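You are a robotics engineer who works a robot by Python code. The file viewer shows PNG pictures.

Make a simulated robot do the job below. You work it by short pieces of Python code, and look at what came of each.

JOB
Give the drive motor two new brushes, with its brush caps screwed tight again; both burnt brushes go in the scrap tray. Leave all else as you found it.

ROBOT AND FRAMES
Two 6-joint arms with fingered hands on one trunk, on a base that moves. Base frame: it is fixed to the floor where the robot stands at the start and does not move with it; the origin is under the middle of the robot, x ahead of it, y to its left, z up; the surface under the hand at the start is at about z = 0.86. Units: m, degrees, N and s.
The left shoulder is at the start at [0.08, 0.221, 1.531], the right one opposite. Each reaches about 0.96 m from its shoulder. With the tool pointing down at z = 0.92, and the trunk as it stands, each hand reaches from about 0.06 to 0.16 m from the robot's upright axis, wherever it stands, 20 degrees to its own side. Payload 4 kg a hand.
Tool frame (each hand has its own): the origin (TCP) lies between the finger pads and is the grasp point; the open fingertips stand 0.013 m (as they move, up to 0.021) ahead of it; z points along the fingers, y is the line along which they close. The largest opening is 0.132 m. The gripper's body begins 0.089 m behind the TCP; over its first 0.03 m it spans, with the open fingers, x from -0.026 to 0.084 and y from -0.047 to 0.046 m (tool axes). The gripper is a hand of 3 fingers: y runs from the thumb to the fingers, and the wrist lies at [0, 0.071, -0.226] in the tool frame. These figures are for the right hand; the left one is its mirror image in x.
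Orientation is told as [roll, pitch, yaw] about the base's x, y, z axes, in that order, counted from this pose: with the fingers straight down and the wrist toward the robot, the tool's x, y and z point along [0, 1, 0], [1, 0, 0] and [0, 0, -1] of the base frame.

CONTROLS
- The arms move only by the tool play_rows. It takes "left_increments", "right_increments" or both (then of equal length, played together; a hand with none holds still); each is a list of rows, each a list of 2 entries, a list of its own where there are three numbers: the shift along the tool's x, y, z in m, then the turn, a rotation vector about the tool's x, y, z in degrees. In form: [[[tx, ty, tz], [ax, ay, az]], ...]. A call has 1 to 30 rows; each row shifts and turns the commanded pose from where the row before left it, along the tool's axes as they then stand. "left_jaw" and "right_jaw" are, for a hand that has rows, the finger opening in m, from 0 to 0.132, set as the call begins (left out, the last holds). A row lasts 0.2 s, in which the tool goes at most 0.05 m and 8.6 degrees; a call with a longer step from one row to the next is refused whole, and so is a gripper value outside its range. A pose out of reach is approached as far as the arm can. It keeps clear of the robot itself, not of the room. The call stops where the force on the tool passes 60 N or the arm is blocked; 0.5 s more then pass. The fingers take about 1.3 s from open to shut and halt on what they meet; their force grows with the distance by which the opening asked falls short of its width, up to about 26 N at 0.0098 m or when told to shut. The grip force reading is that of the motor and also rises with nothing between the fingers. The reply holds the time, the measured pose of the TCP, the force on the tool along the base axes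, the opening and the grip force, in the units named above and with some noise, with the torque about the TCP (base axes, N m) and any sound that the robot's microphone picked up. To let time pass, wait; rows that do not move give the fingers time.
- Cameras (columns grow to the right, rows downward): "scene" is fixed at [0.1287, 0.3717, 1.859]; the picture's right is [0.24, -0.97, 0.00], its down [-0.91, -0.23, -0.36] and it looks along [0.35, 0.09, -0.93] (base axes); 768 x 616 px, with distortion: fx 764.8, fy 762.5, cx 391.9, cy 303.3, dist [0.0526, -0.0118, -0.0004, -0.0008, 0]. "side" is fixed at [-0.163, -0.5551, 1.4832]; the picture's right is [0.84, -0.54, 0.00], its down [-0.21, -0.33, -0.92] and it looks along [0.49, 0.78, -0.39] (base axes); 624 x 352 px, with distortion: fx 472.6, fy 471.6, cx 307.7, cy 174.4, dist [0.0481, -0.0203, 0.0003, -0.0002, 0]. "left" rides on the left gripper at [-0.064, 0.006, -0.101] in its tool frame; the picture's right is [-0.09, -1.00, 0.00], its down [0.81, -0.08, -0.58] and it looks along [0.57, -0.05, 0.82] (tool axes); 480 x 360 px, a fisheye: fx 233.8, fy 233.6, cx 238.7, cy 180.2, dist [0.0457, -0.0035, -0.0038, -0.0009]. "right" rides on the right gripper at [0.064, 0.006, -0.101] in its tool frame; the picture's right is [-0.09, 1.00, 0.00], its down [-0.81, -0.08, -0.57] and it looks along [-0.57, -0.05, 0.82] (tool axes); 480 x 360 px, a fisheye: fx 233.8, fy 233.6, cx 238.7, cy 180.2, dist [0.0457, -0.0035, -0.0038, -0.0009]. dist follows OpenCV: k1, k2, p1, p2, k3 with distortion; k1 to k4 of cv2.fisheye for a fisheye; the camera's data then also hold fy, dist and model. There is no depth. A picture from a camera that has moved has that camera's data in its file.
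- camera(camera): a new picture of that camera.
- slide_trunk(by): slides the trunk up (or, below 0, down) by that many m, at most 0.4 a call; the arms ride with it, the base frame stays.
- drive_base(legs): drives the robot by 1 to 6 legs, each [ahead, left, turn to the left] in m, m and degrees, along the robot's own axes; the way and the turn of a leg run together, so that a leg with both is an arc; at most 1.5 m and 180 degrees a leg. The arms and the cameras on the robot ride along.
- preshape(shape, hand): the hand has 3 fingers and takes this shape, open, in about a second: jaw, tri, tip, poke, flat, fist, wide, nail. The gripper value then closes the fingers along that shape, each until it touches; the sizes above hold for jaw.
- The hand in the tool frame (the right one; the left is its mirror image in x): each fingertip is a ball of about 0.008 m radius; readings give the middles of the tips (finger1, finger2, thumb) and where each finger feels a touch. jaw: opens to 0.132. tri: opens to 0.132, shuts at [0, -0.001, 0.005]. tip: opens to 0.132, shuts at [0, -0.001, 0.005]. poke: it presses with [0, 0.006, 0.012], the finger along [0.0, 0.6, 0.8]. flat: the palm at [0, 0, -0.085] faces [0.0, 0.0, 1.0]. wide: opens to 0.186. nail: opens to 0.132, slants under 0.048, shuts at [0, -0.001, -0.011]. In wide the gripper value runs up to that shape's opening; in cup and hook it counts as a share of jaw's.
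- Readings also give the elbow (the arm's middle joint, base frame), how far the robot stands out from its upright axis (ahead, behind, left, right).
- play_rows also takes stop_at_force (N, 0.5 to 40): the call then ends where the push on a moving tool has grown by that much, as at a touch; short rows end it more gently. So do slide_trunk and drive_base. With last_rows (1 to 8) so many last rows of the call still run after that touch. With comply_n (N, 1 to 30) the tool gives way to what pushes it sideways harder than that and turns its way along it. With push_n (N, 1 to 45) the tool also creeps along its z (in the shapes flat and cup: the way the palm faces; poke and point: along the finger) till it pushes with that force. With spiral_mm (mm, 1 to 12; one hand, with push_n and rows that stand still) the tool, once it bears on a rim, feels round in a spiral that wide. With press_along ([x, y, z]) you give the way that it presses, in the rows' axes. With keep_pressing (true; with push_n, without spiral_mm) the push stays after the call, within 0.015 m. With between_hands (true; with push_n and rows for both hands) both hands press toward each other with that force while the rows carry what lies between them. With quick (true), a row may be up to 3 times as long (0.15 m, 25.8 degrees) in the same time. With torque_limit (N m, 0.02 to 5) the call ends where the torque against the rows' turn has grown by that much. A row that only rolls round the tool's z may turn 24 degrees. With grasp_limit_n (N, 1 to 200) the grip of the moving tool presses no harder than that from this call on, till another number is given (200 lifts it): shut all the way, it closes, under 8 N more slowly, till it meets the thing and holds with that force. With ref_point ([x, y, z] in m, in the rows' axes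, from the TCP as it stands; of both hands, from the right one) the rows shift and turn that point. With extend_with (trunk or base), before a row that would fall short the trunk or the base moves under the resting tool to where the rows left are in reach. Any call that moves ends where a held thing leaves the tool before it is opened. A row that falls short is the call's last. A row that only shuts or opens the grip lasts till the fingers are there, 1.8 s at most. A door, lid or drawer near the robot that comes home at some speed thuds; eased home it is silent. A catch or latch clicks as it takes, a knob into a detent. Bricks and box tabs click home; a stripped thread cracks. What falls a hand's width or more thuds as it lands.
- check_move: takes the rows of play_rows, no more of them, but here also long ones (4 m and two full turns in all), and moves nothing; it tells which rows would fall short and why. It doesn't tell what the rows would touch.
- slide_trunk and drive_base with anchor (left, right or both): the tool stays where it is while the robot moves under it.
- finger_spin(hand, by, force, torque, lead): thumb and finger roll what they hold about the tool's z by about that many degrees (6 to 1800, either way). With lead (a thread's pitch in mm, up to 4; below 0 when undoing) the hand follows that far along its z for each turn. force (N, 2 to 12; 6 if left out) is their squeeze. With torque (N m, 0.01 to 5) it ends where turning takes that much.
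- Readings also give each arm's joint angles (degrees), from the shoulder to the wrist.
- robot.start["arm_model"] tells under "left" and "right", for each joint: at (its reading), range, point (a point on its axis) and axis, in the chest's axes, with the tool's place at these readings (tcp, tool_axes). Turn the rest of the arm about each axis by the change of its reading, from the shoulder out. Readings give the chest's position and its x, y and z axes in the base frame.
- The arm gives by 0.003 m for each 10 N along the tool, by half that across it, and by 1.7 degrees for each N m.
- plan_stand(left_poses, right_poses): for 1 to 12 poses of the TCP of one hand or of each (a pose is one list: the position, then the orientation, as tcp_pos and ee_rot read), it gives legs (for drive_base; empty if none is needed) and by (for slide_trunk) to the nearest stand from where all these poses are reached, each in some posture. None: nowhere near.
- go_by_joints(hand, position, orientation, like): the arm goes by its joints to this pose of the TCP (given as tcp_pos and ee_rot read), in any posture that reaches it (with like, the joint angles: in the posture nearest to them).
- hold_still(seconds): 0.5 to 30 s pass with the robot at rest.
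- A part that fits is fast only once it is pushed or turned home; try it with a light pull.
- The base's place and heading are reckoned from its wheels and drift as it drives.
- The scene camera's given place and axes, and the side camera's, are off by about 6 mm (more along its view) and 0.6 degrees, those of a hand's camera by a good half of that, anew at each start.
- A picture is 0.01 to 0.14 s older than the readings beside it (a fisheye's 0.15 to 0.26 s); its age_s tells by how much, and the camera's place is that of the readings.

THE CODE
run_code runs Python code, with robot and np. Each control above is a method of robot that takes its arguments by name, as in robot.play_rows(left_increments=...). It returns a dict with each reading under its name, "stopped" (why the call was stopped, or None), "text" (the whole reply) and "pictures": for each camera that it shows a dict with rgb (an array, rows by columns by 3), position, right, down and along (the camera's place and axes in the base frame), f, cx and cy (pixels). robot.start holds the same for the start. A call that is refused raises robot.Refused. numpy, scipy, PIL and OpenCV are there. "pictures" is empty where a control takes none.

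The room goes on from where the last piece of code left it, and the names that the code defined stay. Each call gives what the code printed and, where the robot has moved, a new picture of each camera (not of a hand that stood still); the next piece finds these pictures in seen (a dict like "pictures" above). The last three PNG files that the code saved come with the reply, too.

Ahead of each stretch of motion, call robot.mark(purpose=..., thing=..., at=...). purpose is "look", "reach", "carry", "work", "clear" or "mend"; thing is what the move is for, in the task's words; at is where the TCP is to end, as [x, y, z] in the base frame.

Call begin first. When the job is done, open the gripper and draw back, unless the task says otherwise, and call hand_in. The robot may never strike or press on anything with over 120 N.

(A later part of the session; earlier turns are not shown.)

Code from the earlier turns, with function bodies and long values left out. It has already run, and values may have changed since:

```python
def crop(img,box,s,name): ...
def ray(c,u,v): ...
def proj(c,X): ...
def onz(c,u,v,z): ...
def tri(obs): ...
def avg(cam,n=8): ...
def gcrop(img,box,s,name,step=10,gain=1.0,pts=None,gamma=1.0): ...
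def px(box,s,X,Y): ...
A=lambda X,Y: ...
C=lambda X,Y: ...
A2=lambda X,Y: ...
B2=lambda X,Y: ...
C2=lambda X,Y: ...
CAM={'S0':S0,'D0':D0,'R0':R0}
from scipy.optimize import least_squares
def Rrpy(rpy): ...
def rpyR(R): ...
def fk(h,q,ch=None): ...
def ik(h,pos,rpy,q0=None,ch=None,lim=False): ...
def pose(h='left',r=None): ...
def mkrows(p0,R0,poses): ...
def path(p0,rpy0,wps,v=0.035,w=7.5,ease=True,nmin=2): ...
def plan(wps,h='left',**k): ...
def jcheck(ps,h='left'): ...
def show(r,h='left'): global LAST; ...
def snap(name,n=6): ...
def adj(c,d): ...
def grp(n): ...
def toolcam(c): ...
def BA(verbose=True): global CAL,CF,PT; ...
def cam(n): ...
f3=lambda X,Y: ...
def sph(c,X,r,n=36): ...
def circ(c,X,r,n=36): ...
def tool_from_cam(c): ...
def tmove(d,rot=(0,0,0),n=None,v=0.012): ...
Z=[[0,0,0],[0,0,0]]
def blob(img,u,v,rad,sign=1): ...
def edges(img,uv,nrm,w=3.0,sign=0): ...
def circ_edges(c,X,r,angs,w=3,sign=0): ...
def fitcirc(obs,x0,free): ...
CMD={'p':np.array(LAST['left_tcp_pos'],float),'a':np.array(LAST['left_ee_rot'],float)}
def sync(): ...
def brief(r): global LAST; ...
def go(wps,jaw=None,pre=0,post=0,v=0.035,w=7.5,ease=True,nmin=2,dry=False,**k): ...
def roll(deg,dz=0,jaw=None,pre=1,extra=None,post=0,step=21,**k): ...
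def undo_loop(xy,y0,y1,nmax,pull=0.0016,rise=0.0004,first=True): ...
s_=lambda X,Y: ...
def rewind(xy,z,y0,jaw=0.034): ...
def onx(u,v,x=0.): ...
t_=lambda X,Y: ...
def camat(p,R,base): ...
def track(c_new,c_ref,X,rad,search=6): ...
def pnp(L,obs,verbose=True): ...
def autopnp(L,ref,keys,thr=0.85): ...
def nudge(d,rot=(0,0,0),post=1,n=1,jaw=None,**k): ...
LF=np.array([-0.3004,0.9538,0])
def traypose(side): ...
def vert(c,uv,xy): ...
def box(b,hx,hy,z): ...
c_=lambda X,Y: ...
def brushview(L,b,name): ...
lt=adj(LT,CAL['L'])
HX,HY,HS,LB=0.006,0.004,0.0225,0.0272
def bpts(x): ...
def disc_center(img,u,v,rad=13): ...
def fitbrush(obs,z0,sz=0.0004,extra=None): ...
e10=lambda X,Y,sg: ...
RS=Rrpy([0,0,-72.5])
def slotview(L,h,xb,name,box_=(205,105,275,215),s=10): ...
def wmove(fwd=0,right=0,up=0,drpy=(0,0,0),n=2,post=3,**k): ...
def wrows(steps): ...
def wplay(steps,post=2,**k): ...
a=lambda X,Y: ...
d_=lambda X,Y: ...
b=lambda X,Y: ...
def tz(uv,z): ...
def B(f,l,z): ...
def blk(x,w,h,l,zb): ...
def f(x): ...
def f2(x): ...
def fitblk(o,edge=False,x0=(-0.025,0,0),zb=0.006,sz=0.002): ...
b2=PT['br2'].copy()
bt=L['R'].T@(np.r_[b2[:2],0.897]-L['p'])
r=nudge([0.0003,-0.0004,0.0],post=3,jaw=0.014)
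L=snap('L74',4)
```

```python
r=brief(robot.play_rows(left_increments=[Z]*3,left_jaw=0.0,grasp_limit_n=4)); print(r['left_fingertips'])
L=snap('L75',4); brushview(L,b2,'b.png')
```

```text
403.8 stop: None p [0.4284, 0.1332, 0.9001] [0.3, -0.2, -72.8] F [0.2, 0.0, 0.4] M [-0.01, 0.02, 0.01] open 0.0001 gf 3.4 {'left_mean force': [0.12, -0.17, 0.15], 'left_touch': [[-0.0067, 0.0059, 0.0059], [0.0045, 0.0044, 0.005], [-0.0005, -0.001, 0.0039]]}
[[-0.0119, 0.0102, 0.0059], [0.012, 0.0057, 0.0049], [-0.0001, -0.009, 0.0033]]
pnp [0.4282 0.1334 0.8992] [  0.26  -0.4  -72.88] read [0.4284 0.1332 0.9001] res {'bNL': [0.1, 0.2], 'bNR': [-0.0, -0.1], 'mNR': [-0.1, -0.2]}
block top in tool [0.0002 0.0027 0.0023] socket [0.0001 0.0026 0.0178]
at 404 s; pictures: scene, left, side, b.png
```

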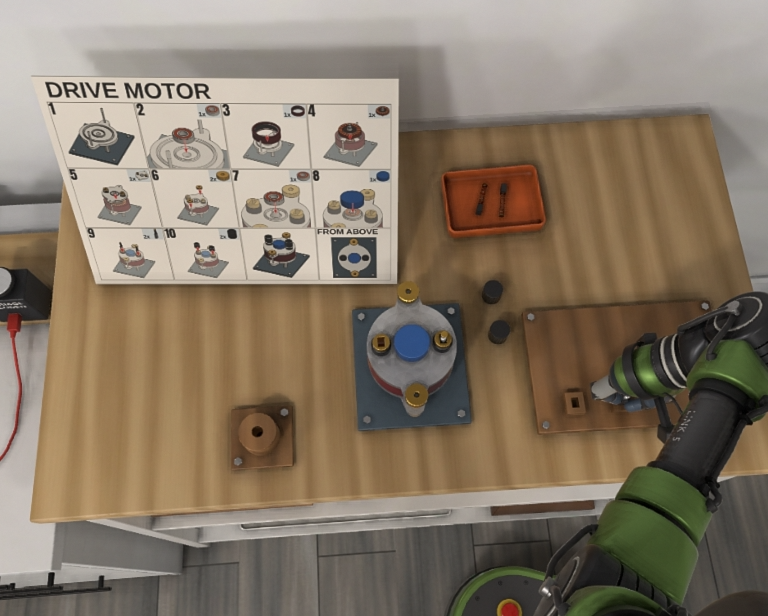

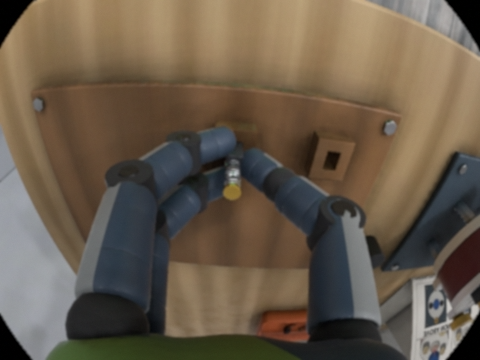

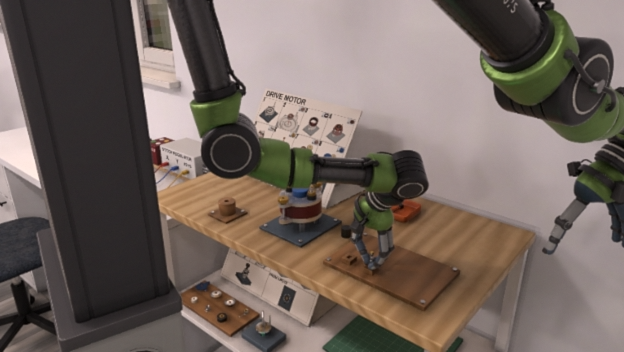

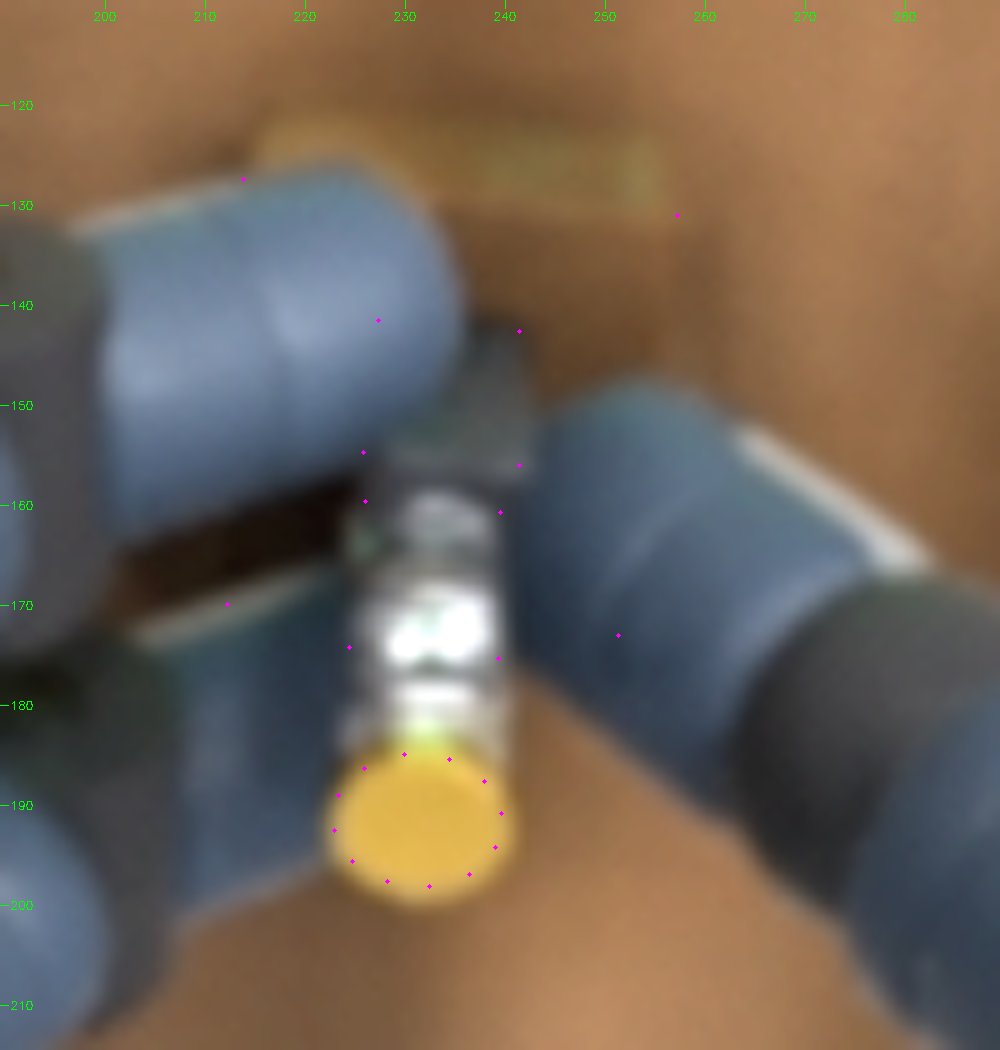

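```python
robot.mark(purpose='carry',thing='new brush',at=[0.403,0.4455,0.99])
r=wplay([(0,0,4),(0,0,7),(0,0,8),(0,0,6)],post=3); print(r['left_fingertips'])
L=snap('L76',6); gcrop(L['rgb'],(200,115,275,210),11,'b.png',gain=2.2,step=5)
gcrop(CAM['L34']['rgb'],(200,115,275,210),11,'a.png',gain=2.2,step=5); print(CAM['L34']['r']['left_fingertips'],CAM['L34']['r']['left_touch'])
```

```text
405.4 stop: None p [0.4279, 0.1324, 0.9247] [0.3, -0.2, -72.8] F [0.7, 0.4, -0.1] M [-0.03, -0.01, 0.01] open 0.0001 gf 3.6 {'left_mean force': [-0.13, -0.15, 0.25], 'left_touch': [[-0.0078, 0.0048, 0.0062], [0.0053, 0.0053, 0.0052], [-0.0018, -0.0022, 0.0037]]}
[[-0.0119, 0.0102, 0.0059], [0.012, 0.0057, 0.0049], [-0.0001, -0.009, 0.0033]]
[[-0.0118, 0.0096, 0.0046], [0.0115, 0.0104, 0.0051], [0.001, -0.0088, 0.0041]] [[-0.0047, 0.0074, 0.0056], [0.0074, 0.0058, 0.0053], [-0.0005, -0.0021, 0.0037]]
at 405 s; pictures: scene, left, side, b.png, a.png
```

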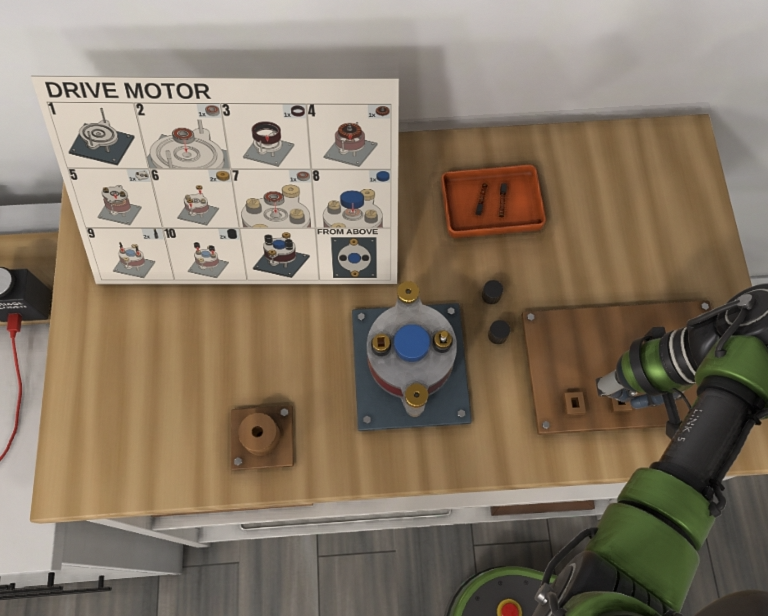

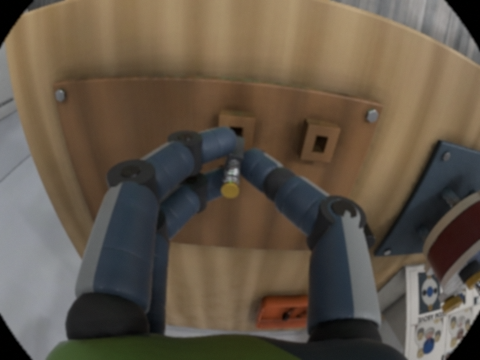

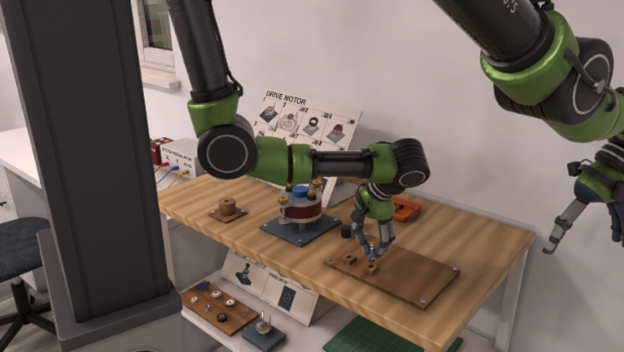

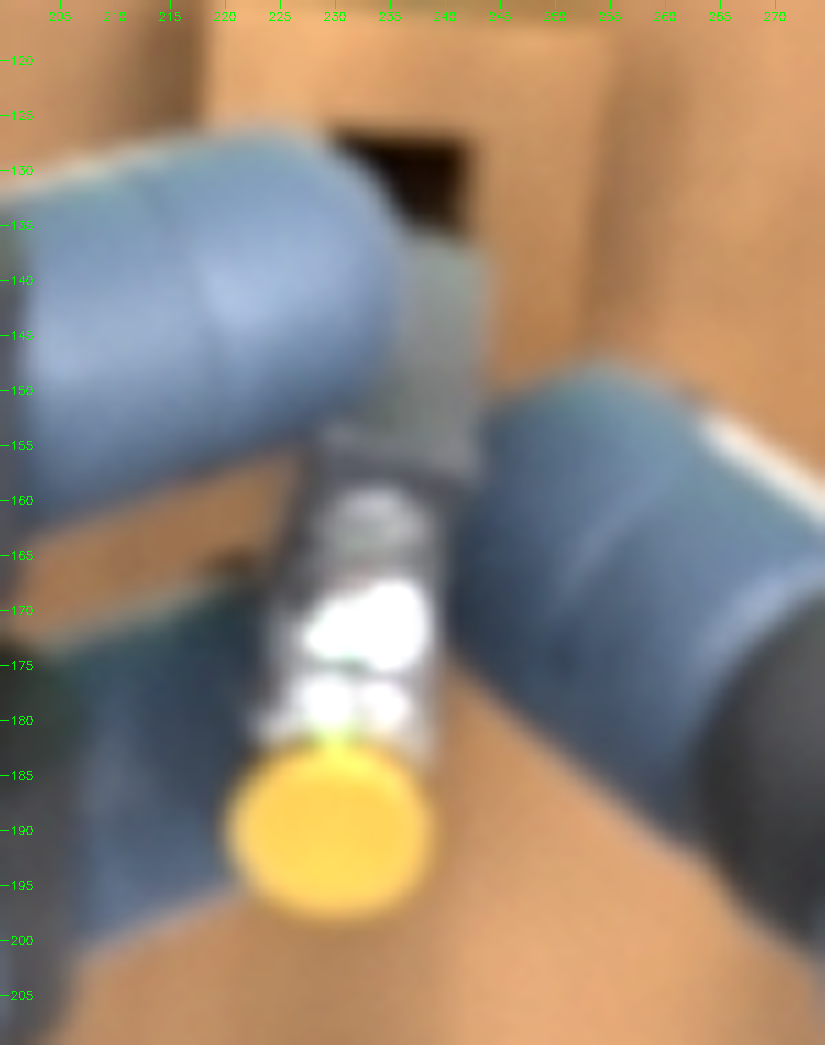

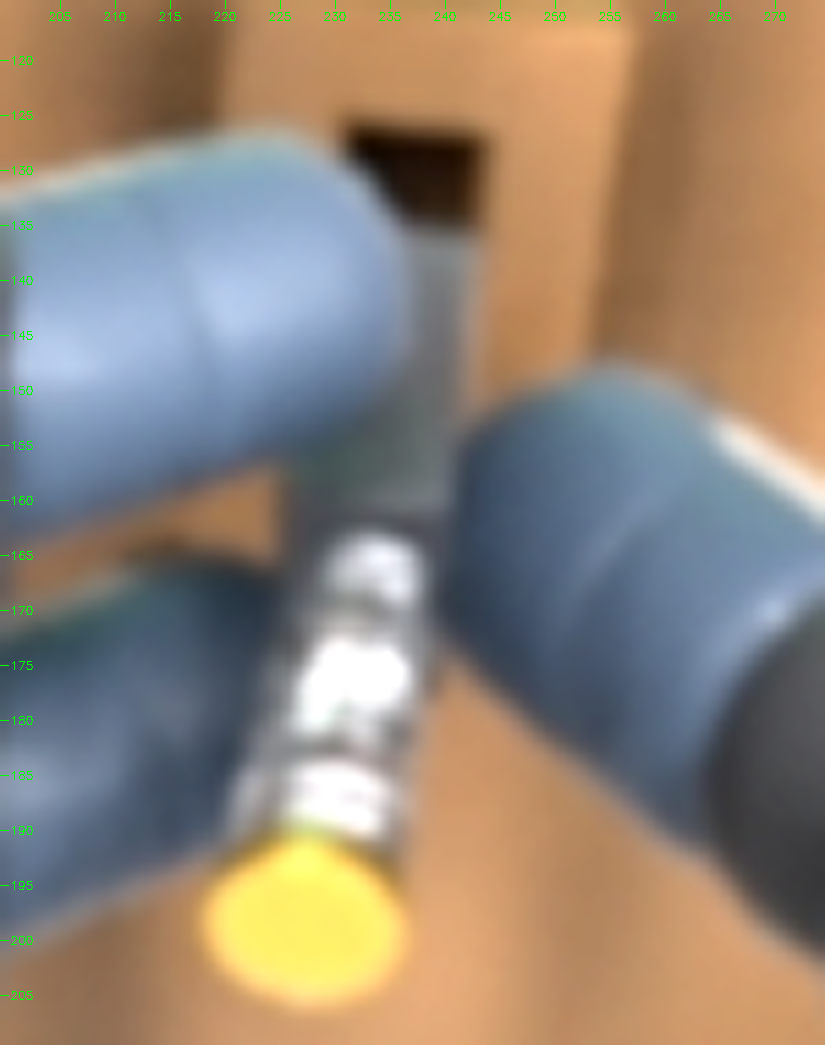

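```python
gcrop(L['rgb'],(215,128,255,178),20,'b.png',gain=3.2,step=5)
xb=fitbrush({'disc':(229.6,190.0,0.4),'TL':(228.3,153.7,0.8),'TR':(243.2,157.3,0.6),'BR':(244.2,137.8,0.6)},z0=0.0018)
print(RS, rpyR(RS))
```

```text
x [0.0003 0.0022 0.0018 3.4822 3.1317 3.172  0.0271] 
sd [0.0003 0.0002 0.0004 0.5071 0.6506 2.0196 0.0007] 
res [ 0.4 -0.1 -1.1  1.  -0.4 -0.6  0.8 -0.   0.  -0.1  1.3] foot [0.0018 0.0006 0.0289]
[[ 0.9537  0.3007  0.    ]
 [ 0.3007 -0.9537  0.    ]
 [ 0.      0.     -1.    ]] [  0.    0.  -72.5]
at 405 s; pictures: b.png
```

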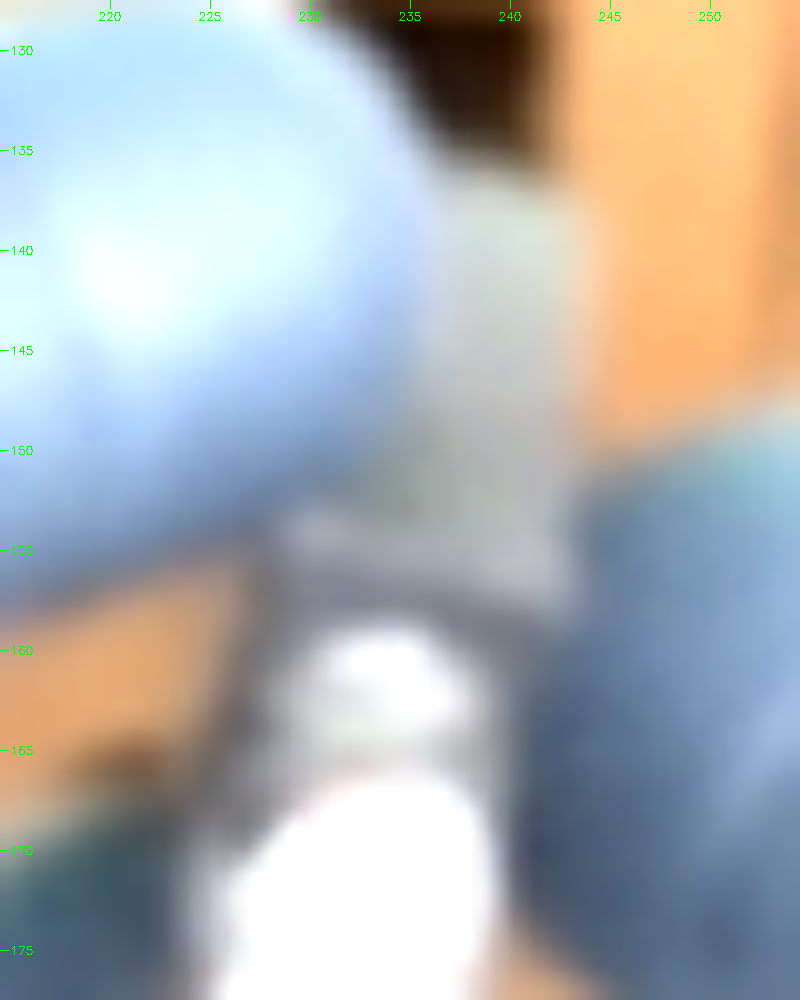

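```python
r=brief(robot.hold_still(seconds=1.5)); print(r['left_fingertips'])
L=snap('L77',6); gcrop(L['rgb'],(215,128,255,178),20,'b.png',gain=3.2,step=5); gcrop(L['rgb'],(200,115,275,210),11,'a.png',gain=2.2,step=5)
```

```text
406.9 stop: None p [0.428, 0.1323, 0.9246] [0.3, -0.2, -72.8] F [-0.8, -0.4, -0.3] M [0.0, 0.01, 0.03] open 0.0001 gf 3.6 {'left_mean force': [-0.2, 0.08, -0.11], 'left_touch': [[-0.0074, 0.0046, 0.0056], [0.0058, 0.005, 0.005], [-0.0019, -0.0022, 0.0038]]}
[[-0.0119, 0.0102, 0.0059], [0.012, 0.0057, 0.0049], [-0.0001, -0.009, 0.0033]]
at 407 s; pictures: scene, side, b.png, a.png
```

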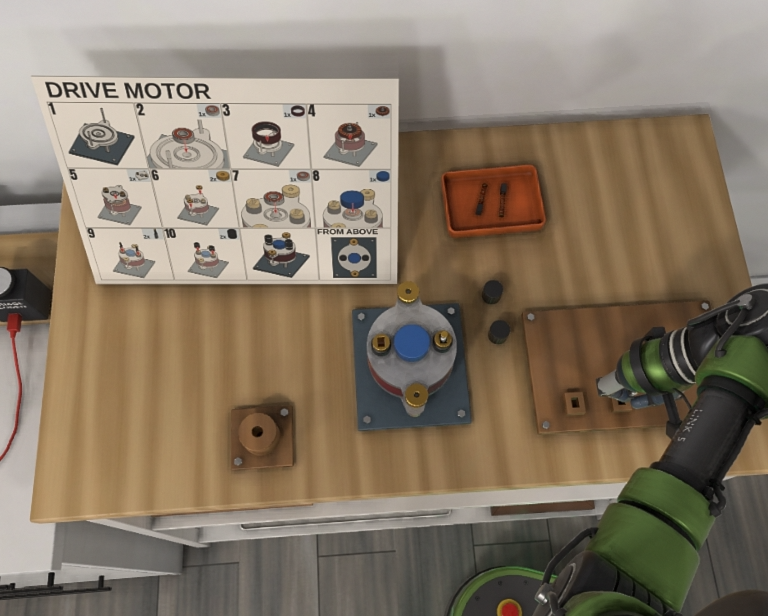

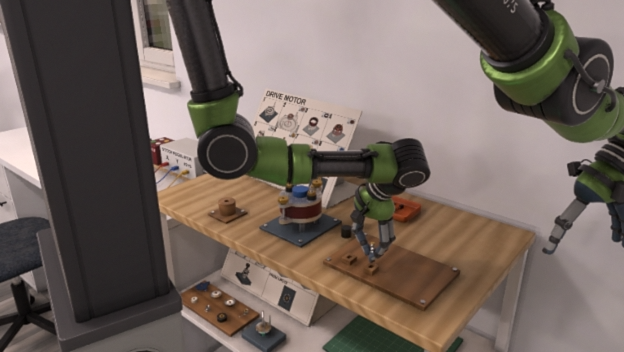

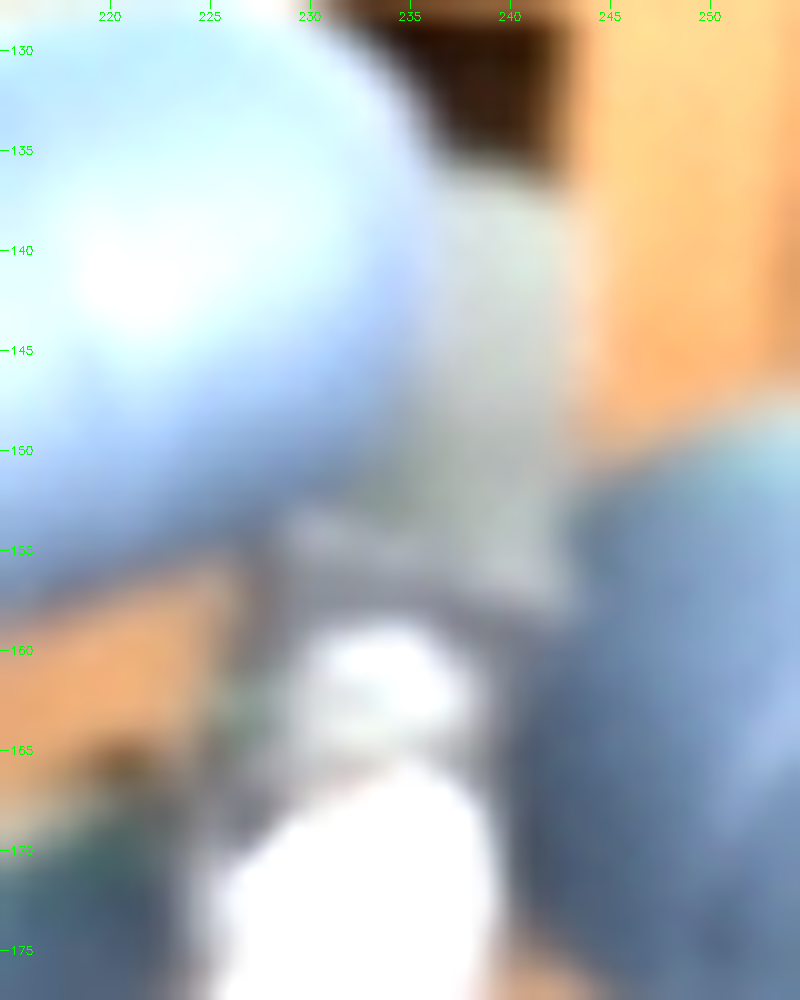

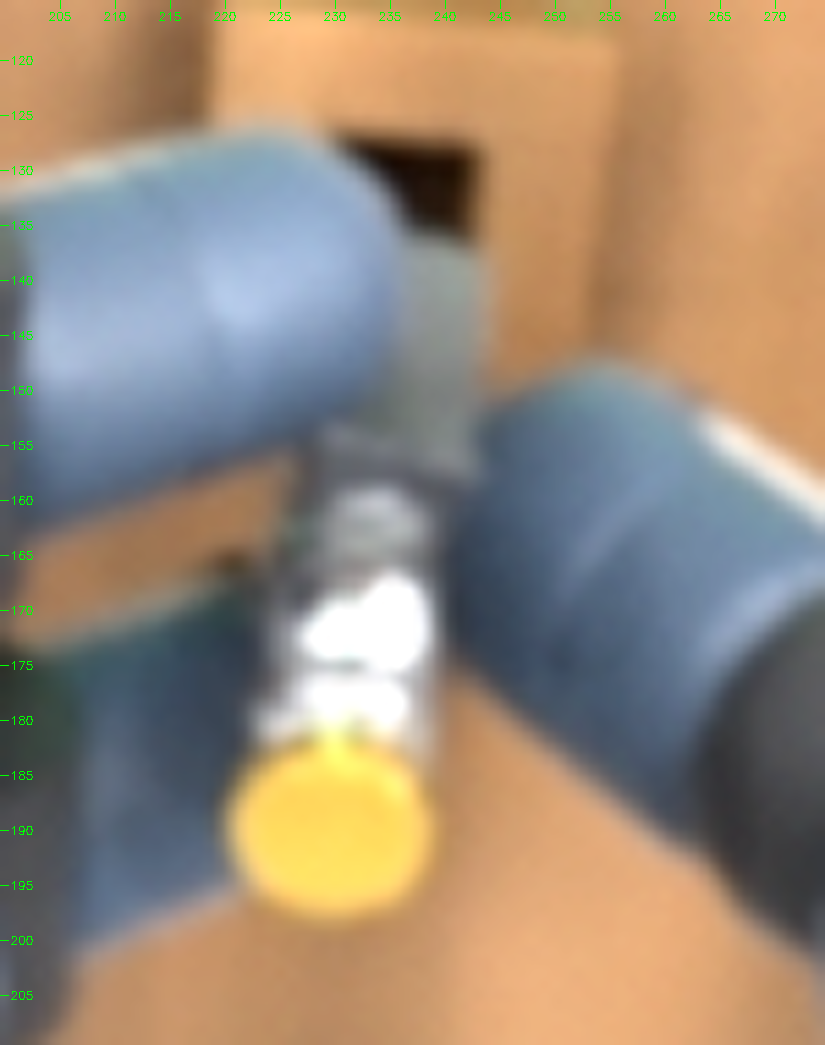

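```python
def fitbrush2(obs,z0,rz0,srz=3.0,sz=0.0004):
    def f(x):
        P_,Rb=bpts(x); res=[(proj(lt,P_[k])[0]-np.array(v[:2]))/v[2] for k,v in obs.items()]
        return np.concatenate(res+[[(x[2]-z0)/sz,(x[6]-LB)/0.0007,(x[5]-rz0)/srz]])
    s=least_squares(f,np.r_[0,0,z0,0,0,0,LB],x_scale=[1e-3]*3+[1]*3+[1e-3]); sd=np.sqrt(np.diag(np.linalg.inv(s.jac.T@s.jac)))
    print('x',s.x,'\nsd',sd,'\nres',np.round(s.fun,1),'foot',bpts(s.x)[0]['foot']); return s.x
xb=fitbrush2({'disc':(229.5,189.8,0.4),'TL':(228.2,153.8,0.6),'TR':(243.0,158.0,0.6),'BR':(244.2,137.8,0.6)},z0=0.0018,rz0=10)
P_,Rb=bpts(xb); Rg=RS@Rb.T; ag=rpyR(Rg); print(ag)
hL=PT['hL']; hovL=hL+[0,0,0.008]-Rg@P_['foot']; print(hovL)
WP=[(B(0.458,0.035,0.975),[0,0,-77]),(B(0.49,0.15,1.035),ag*[.4,.4,0]+[0,0,-73]),(hovL+[0,0,0.022]-0.03*LF,ag),(hovL,ag)]
ps=path(CMD['p'],CMD['a'],[(np.array(p,float),np.array(a,float)) for p,a in WP],v=0.034); jcheck(ps)
ck=robot.check_move(left_increments=mkrows(CMD['p'],Rrpy(CMD['a']),ps))['text']; print(len(ps),ck)
```

```text
x [ 0.0001  0.0027  0.0018  2.694   2.704  10.2309  0.0274] 
sd [0.0003 0.0002 0.0004 0.5128 0.6413 2.085  0.0007] 
res [-0.   0.3 -0.2 -0.2  0.3 -0.5 -0.1  0.3  0.1  0.2  0.1] foot [0.0015 0.0015 0.0291]
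[ -2.9314  -2.4378 -62.203 ]
[0.4017 0.448  1.0097]
[0.4309 0.1392 0.9329] [ -0.   0. -74.] [ -21.5    3.     0.    85.1  -33.2 -111.8  -58.1] 0.0
[0.4284 0.1526 0.9543] [ -0.   0. -76.] [ -20.     1.2    0.    90.8  -35.3 -112.9  -63.8] 0.0
[0.4262 0.1735 0.9772] [ -0.  -0. -77.] [ -17.2   -0.6    0.    96.6  -37.3 -113.7  -69.8] 0.0
[0.425  0.199  0.9974] [ -0.  -0. -77.] [ -13.3   -1.6    0.   101.1  -38.8 -114.4  -75.1] 0.0
[0.4242 0.2283 1.0161] [ -0.  -0. -76.] [  -8.6   -2.     0.   104.8  -40.  -114.7  -80.6] 0.0
[0.4234 0.2595 1.0298] [ -1.  -1. -74.] [  -3.4   -2.     0.   107.1  -40.8 -114.2  -85.6] 0.0
[0.4223 0.2908 1.035 ] [ -1.  -1. -73.] [   1.8   -1.7    0.   107.7  -40.9 -112.8  -89.4] 0.0
[0.4205 0.3232 1.0348] [ -2.  -1. -70.] [   7.3   -1.     0.   106.9  -40.5 -111.3  -91.8] 0.0
[0.418  0.3573 1.0343] [ -2.  -2. -67.] [  13.1    0.5    0.   105.4  -40.  -110.3  -93.6] 0.0
[0.4147 0.3906 1.0332] [ -3.  -2. -64.] [  18.4    2.1    0.   103.4  -39.5 -109.2  -95.2] 0.0
[0.4105 0.4205 1.0316] [ -3.  -2. -62.] [  22.8    3.3    0.   101.7  -39.2 -107.1  -97.4] 0.0
[0.4049 0.4397 1.0184] [ -3.  -2. -62.] [  25.7    3.5    0.    99.3  -38.7 -103.6  -98.1] 0.0
[0.4017 0.448  1.0097] [ -3.  -2. -62.] [  26.9    3.5    0.    97.8  -38.5 -101.7  -98.2] 0.0
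13 every row is in reach
left fingertips at the last pose, as now bent (base frame): [[0.394, 0.434, 1.005], [0.413, 0.448, 1.004], [0.396, 0.456, 1.005]]
at 407 s; pictures: scene, side
```

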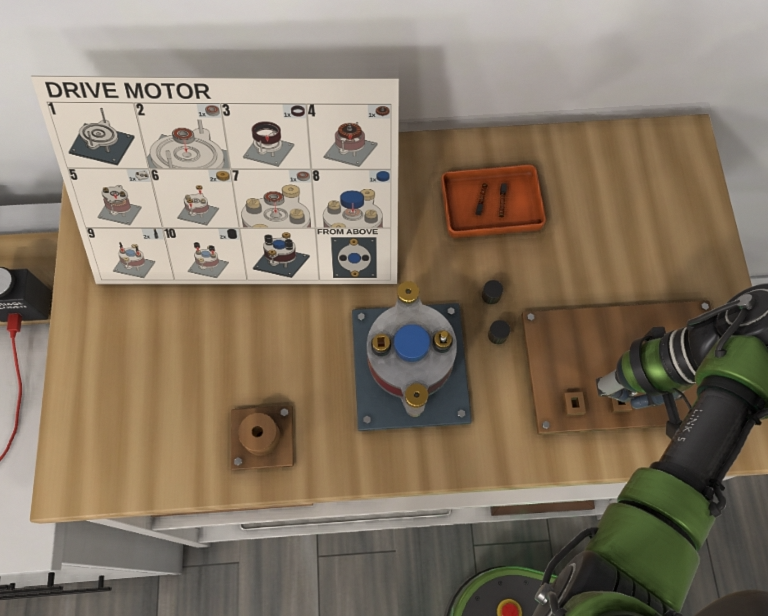

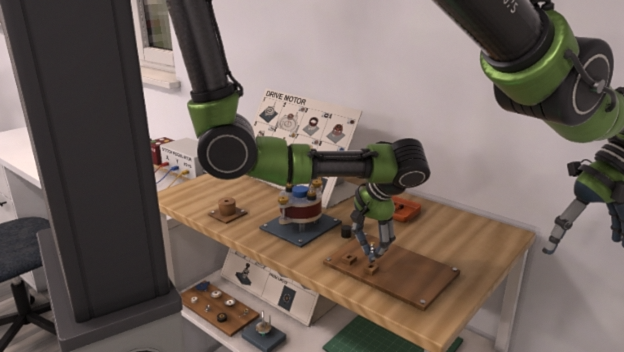

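```python
WP=[(B(0.455,0.03,0.975),[0,0,-78]),(B(0.49,0.15,1.035),ag*[.4,.4,0]+[0,0,-75]),(hovL+[0,0,0.022]-0.025*LF,ag),(hovL,ag)]
robot.mark(purpose='carry',thing='new brush',at=[float(hovL[0]),float(hovL[1]),0.990])
r=go(WP,v=0.034,post=3); print(r['left_fingertips'])
L=snap('L78',6)
p,R=autopnp(L,'L6',['nutN','mNR','mNL','sB','sH','bFL'],thr=0.75)
d=slotview(L,hL,xb,'b.png'); gcrop(L['rgb'],(205,105,275,215),10,'a.png',gain=2.0,step=5)
```

```text
410.2 stop: None p [0.3984, 0.4467, 1.0071] [-2.8, -2.7, -62.8] F [-0.3, 0.4, -0.3] M [-0.02, -0.03, -0.03] open 0.0001 gf 3.0 {'left_mean force': [0.13, 0.4, -0.06], 'left_touch': [[-0.0072, 0.0047, 0.0053], [0.0046, 0.0053, 0.0052], [-0.0016, -0.0026, 0.0053]]}
[[-0.0121, 0.0091, 0.0055], [0.012, 0.0057, 0.0049], [-0.0004, -0.0079, 0.0042]]
pnp [0.398  0.4467 1.0077] [ -2.78  -2.76 -62.87] read [0.3984 0.4467 1.0071] res {'nutN': [0.1, -0.1], 'mNR': [-0.2, -0.1], 'mNL': [0.0, -0.2], 'sB': [-0.3, 0.3], 'sH': [0.1, -0.0], 'bFL': [0.1, 0.1]}
foot - slot (fwd,right,up) mm [-3.84  0.25  5.96] brush turn vs slot (deg, tool axes) [-0.3  0.2  0.7]
at 410 s; pictures: scene, left, side, b.png, a.png
```

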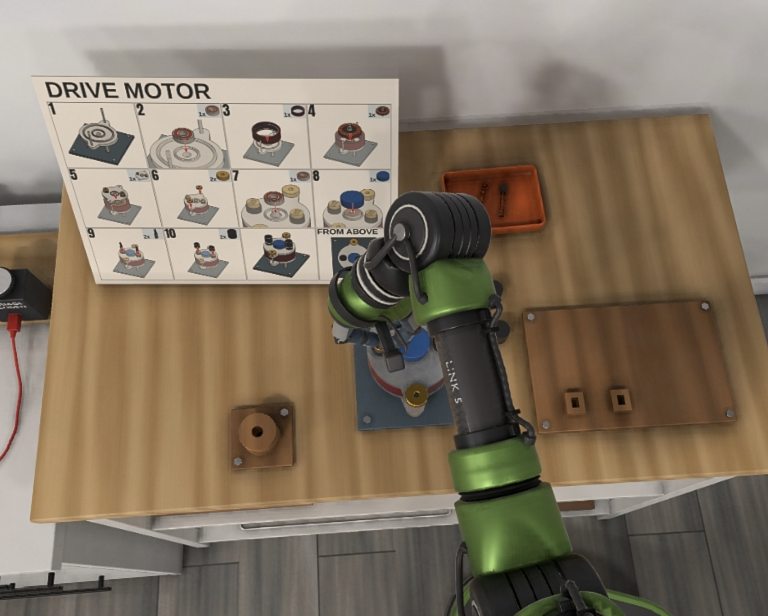

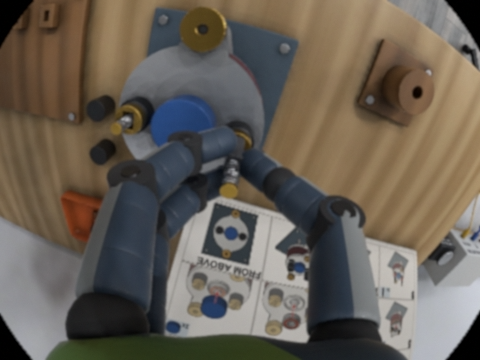

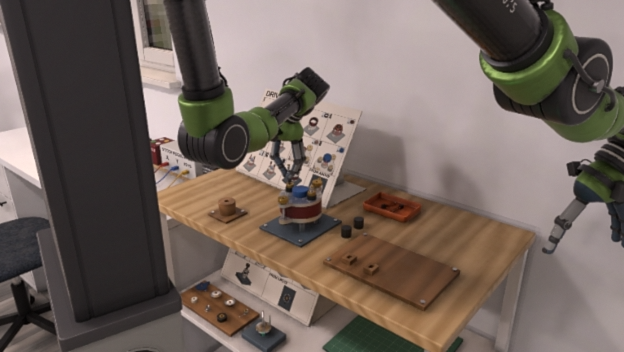

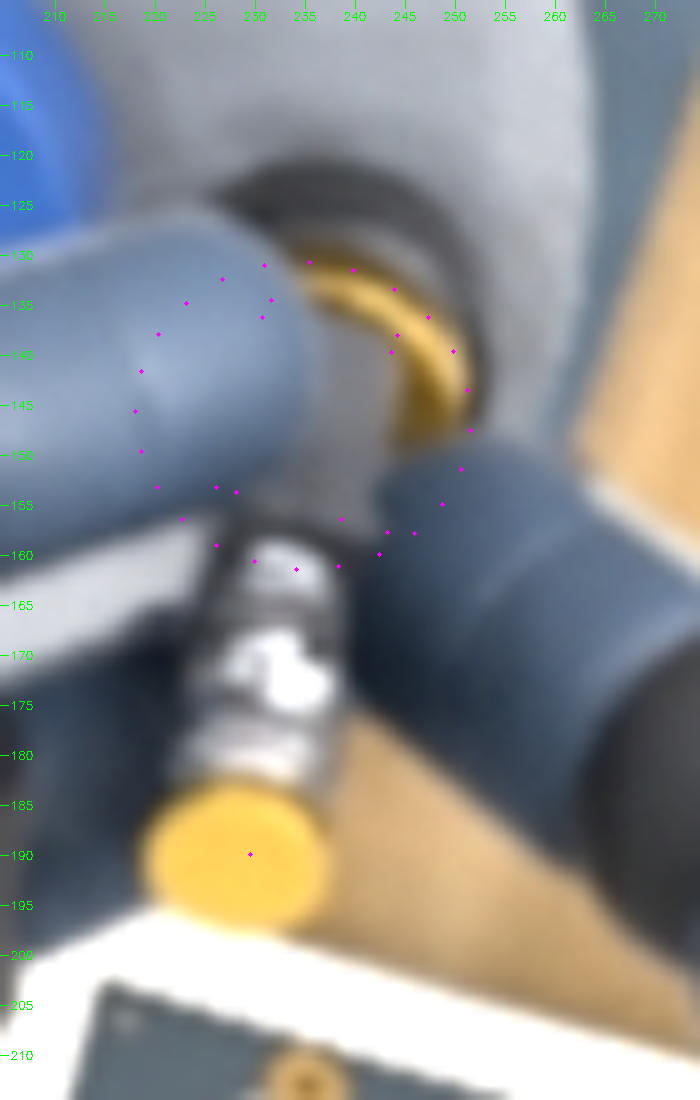

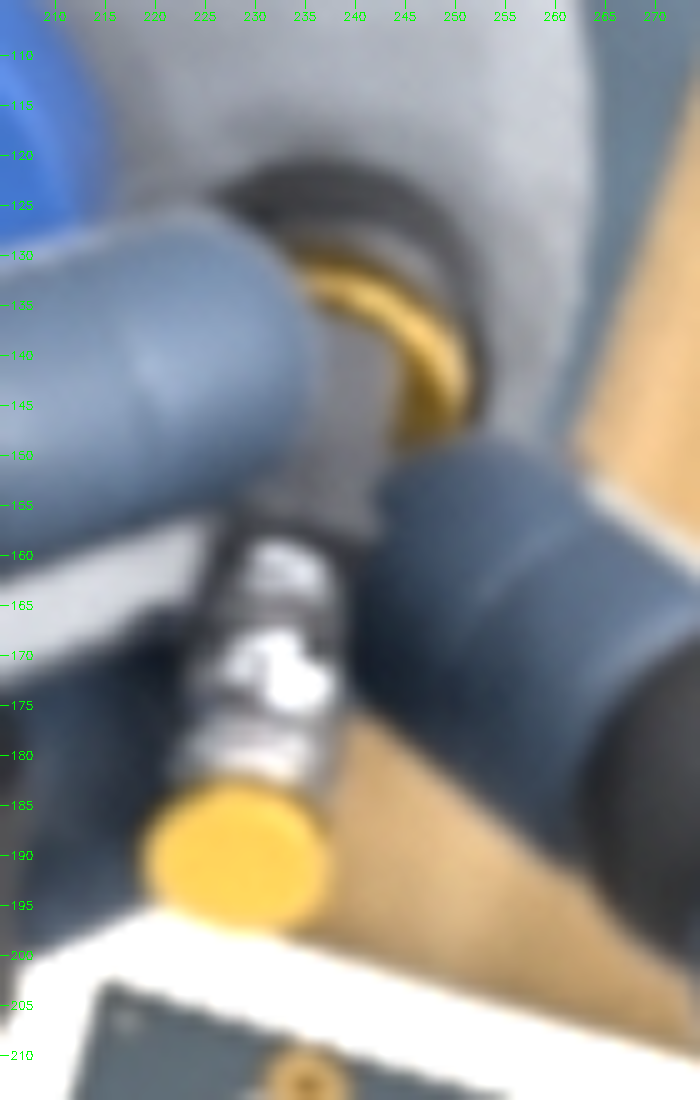

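```python
xb=fitbrush2({'disc':(228.3,190.3,0.4),'TL':(227.5,154.0,0.9),'TR':(242.5,158.3,0.7),'BR':(244.8,138.3,0.5)},z0=0.0018,rz0=11)
d=slotview(L,hL,xb,'a.png')
P_,Rb=bpts(xb); Rn=(RS@Rb.T)@L['R'].T@Rrpy(CMD['a'])   # command attitude that squares the block
an=rpyR(Rn); Rt_=RS@Rb.T
pn=CMD['p']+(hL+[0,0,0.0028]-Rt_@P_['foot'])-L['p']; print(an,pn-CMD['p'])
r=go([(pn,an)],v=1,w=100,nmin=2,ease=False,post=4)
L=snap('L79',6)
p,R=autopnp(L,'L6',['nutN','mNR','mNL','sB','sH','bFL'],thr=0.75)
d=slotview(L,hL,xb,'b.png'); gcrop(L['rgb'],(215,115,265,170),16,'a.png',gain=2.4,step=5)
```

```text
x [ 0.0003  0.0029  0.0018  3.6549  2.3891 10.2049  0.0273] 
sd [0.0003 0.0002 0.0004 0.4739 0.6477 2.3411 0.0007] 
res [-0.2  0.1  0.3 -0.   0.5 -0.2 -0.3  0.1  0.   0.1 -0.3] foot [0.0016 0.0012 0.029 ]
foot - slot (fwd,right,up) mm [-3.81 -0.07  6.09] brush turn vs slot (deg, tool axes) [ 0.6 -0.2  0.7]
[ -2.8641  -3.1029 -61.5442] [ 0.0034  0.0013 -0.0033]
411.5 stop: None p [0.4034, 0.4498, 1.0045] [-2.8, -3.5, -62.0] F [-1.2, -1.1, 0.6] M [-0.03, 0.01, 0.02] open 0.0001 gf 3.1 {'left_mean force': [-0.08, -0.21, -0.17], 'left_touch': [[-0.0071, 0.0048, 0.0056], [0.0044, 0.0059, 0.0051], [-0.0015, -0.0023, 0.0048]]}
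pnp [0.4031 0.4495 1.0049] [ -2.78  -3.47 -61.95] read [0.4034 0.4498 1.0045] res {'nutN': [0.1, -0.1], 'mNR': [-0.2, -0.1], 'mNL': [-0.0, -0.2], 'sB': [-0.2, 0.3], 'sH': [0.1, -0.0], 'bFL': [0.3, 0.1]}
foot - slot (fwd,right,up) mm [ 2.05 -0.88  3.36] brush turn vs slot (deg, tool axes) [-0.1 -0.1 -0.3]
at 412 s; pictures: scene, left, side, b.png, a.png
```

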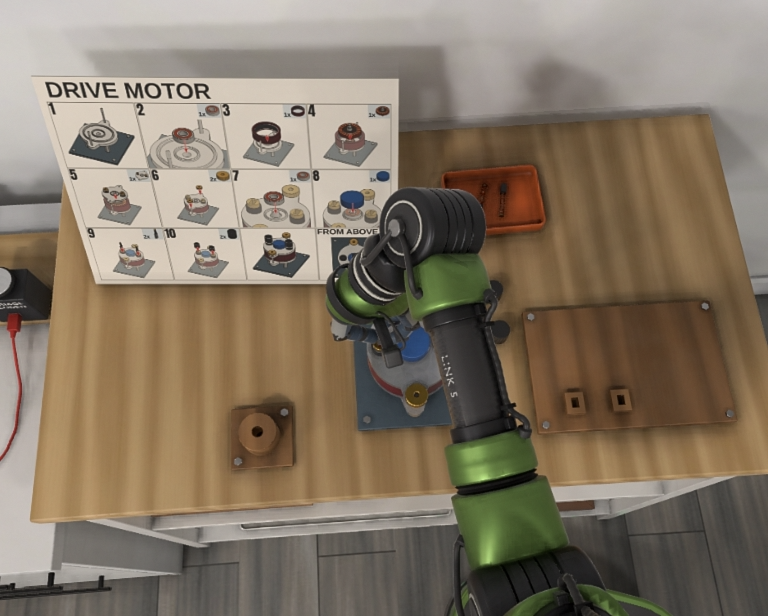

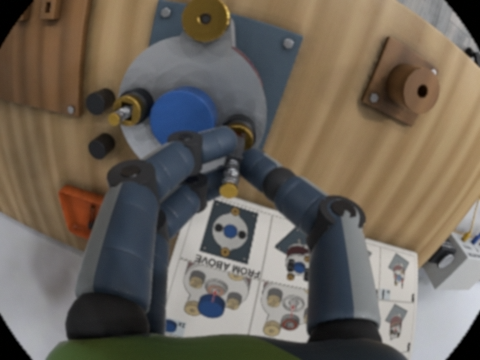

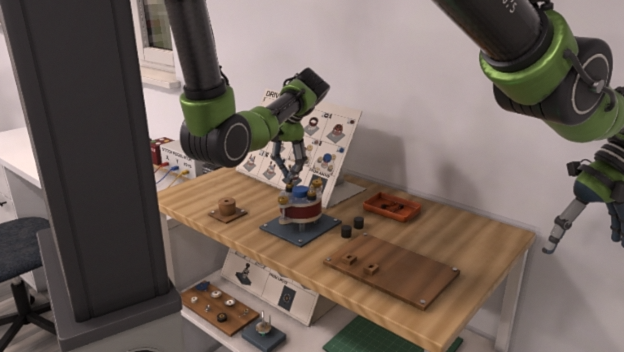

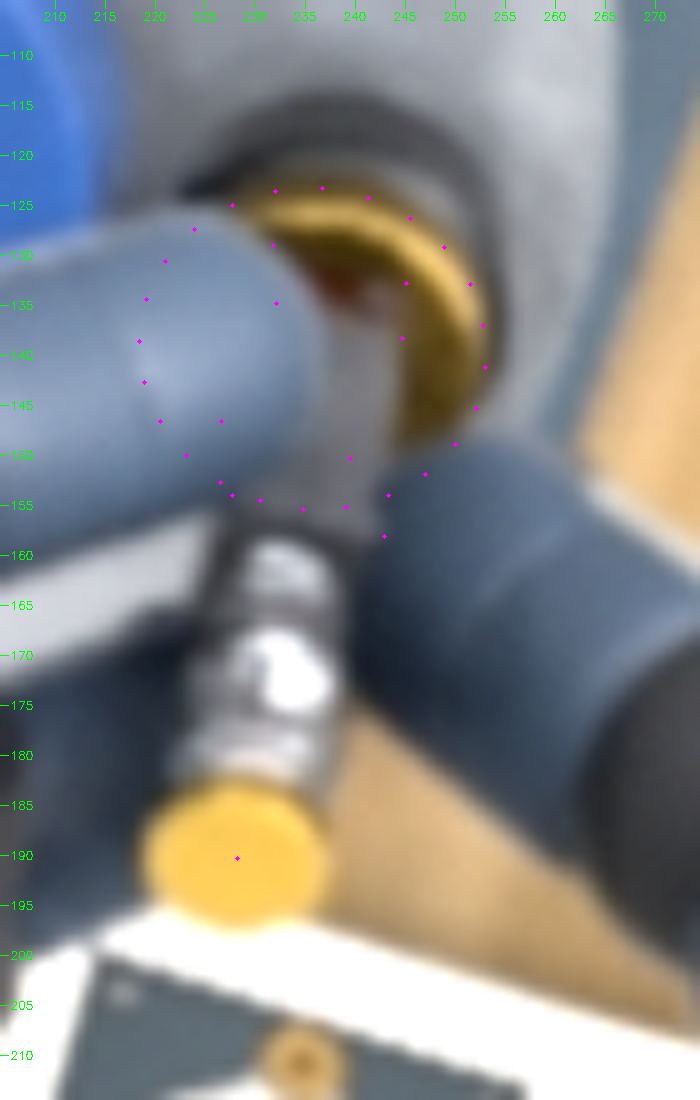

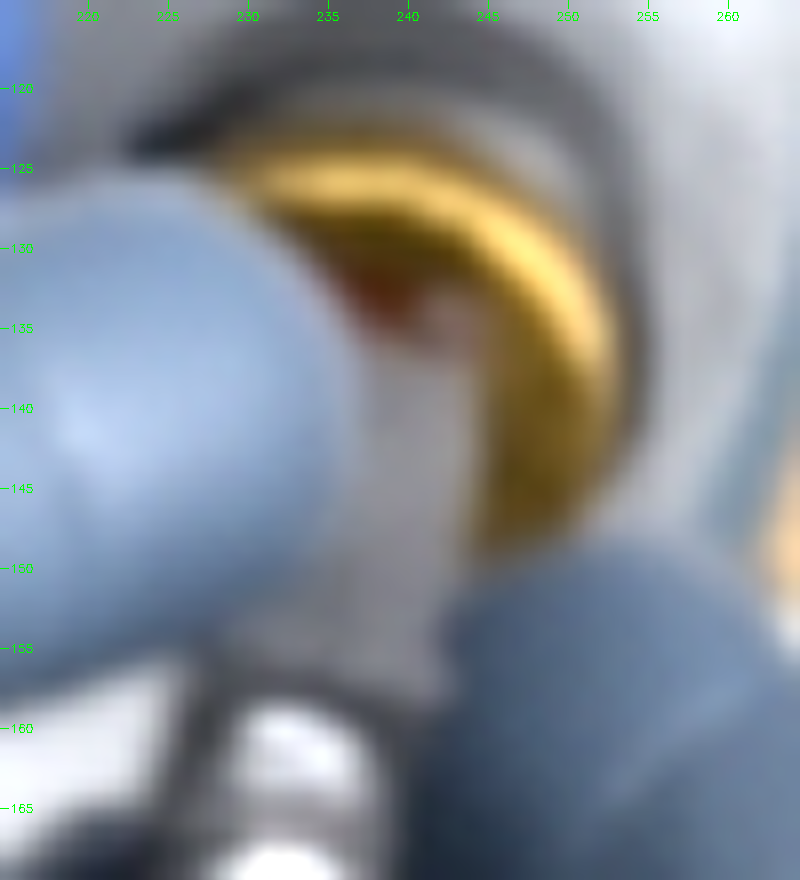

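```python
r=wplay([(-1.0,0.45,-1.0),(-0.9,0.4,-1.0)],post=4)
L=snap('L80',6)
p,R=autopnp(L,'L6',['nutN','mNR','mNL','sB','sH','bFL'],thr=0.75)
d=slotview(L,hL,xb,'b.png'); gcrop(L['rgb'],(215,115,265,170),16,'a.png',gain=2.4,step=5)
```

```text
412.8 stop: None p [0.4005, 0.4488, 1.0033] [-2.7, -3.5, -61.8] F [-0.6, -0.2, -1.6] M [0.0, 0.01, -0.02] open 0.0001 gf 3.1 {'left_mean force': [-0.31, -0.18, -0.19], 'left_touch': [[-0.006, 0.0051, 0.0057], [0.0046, 0.0047, 0.0051], [-0.0016, -0.0026, 0.0049]]}
pnp [0.4013 0.4493 1.0029] [ -2.74  -3.45 -61.93] read [0.4005 0.4488 1.0033] res {'nutN': [0.1, -0.0], 'mNR': [-0.2, -0.2], 'mNL': [-0.0, -0.1], 'sB': [-0.3, 0.3], 'sH': [0.1, 0.0], 'bFL': [0.3, 0.0]}
foot - slot (fwd,right,up) mm [ 0.28 -1.19  1.4 ] brush turn vs slot (deg, tool axes) [-0.  -0.  -0.3]
at 413 s; pictures: scene, side, b.png, a.png
```

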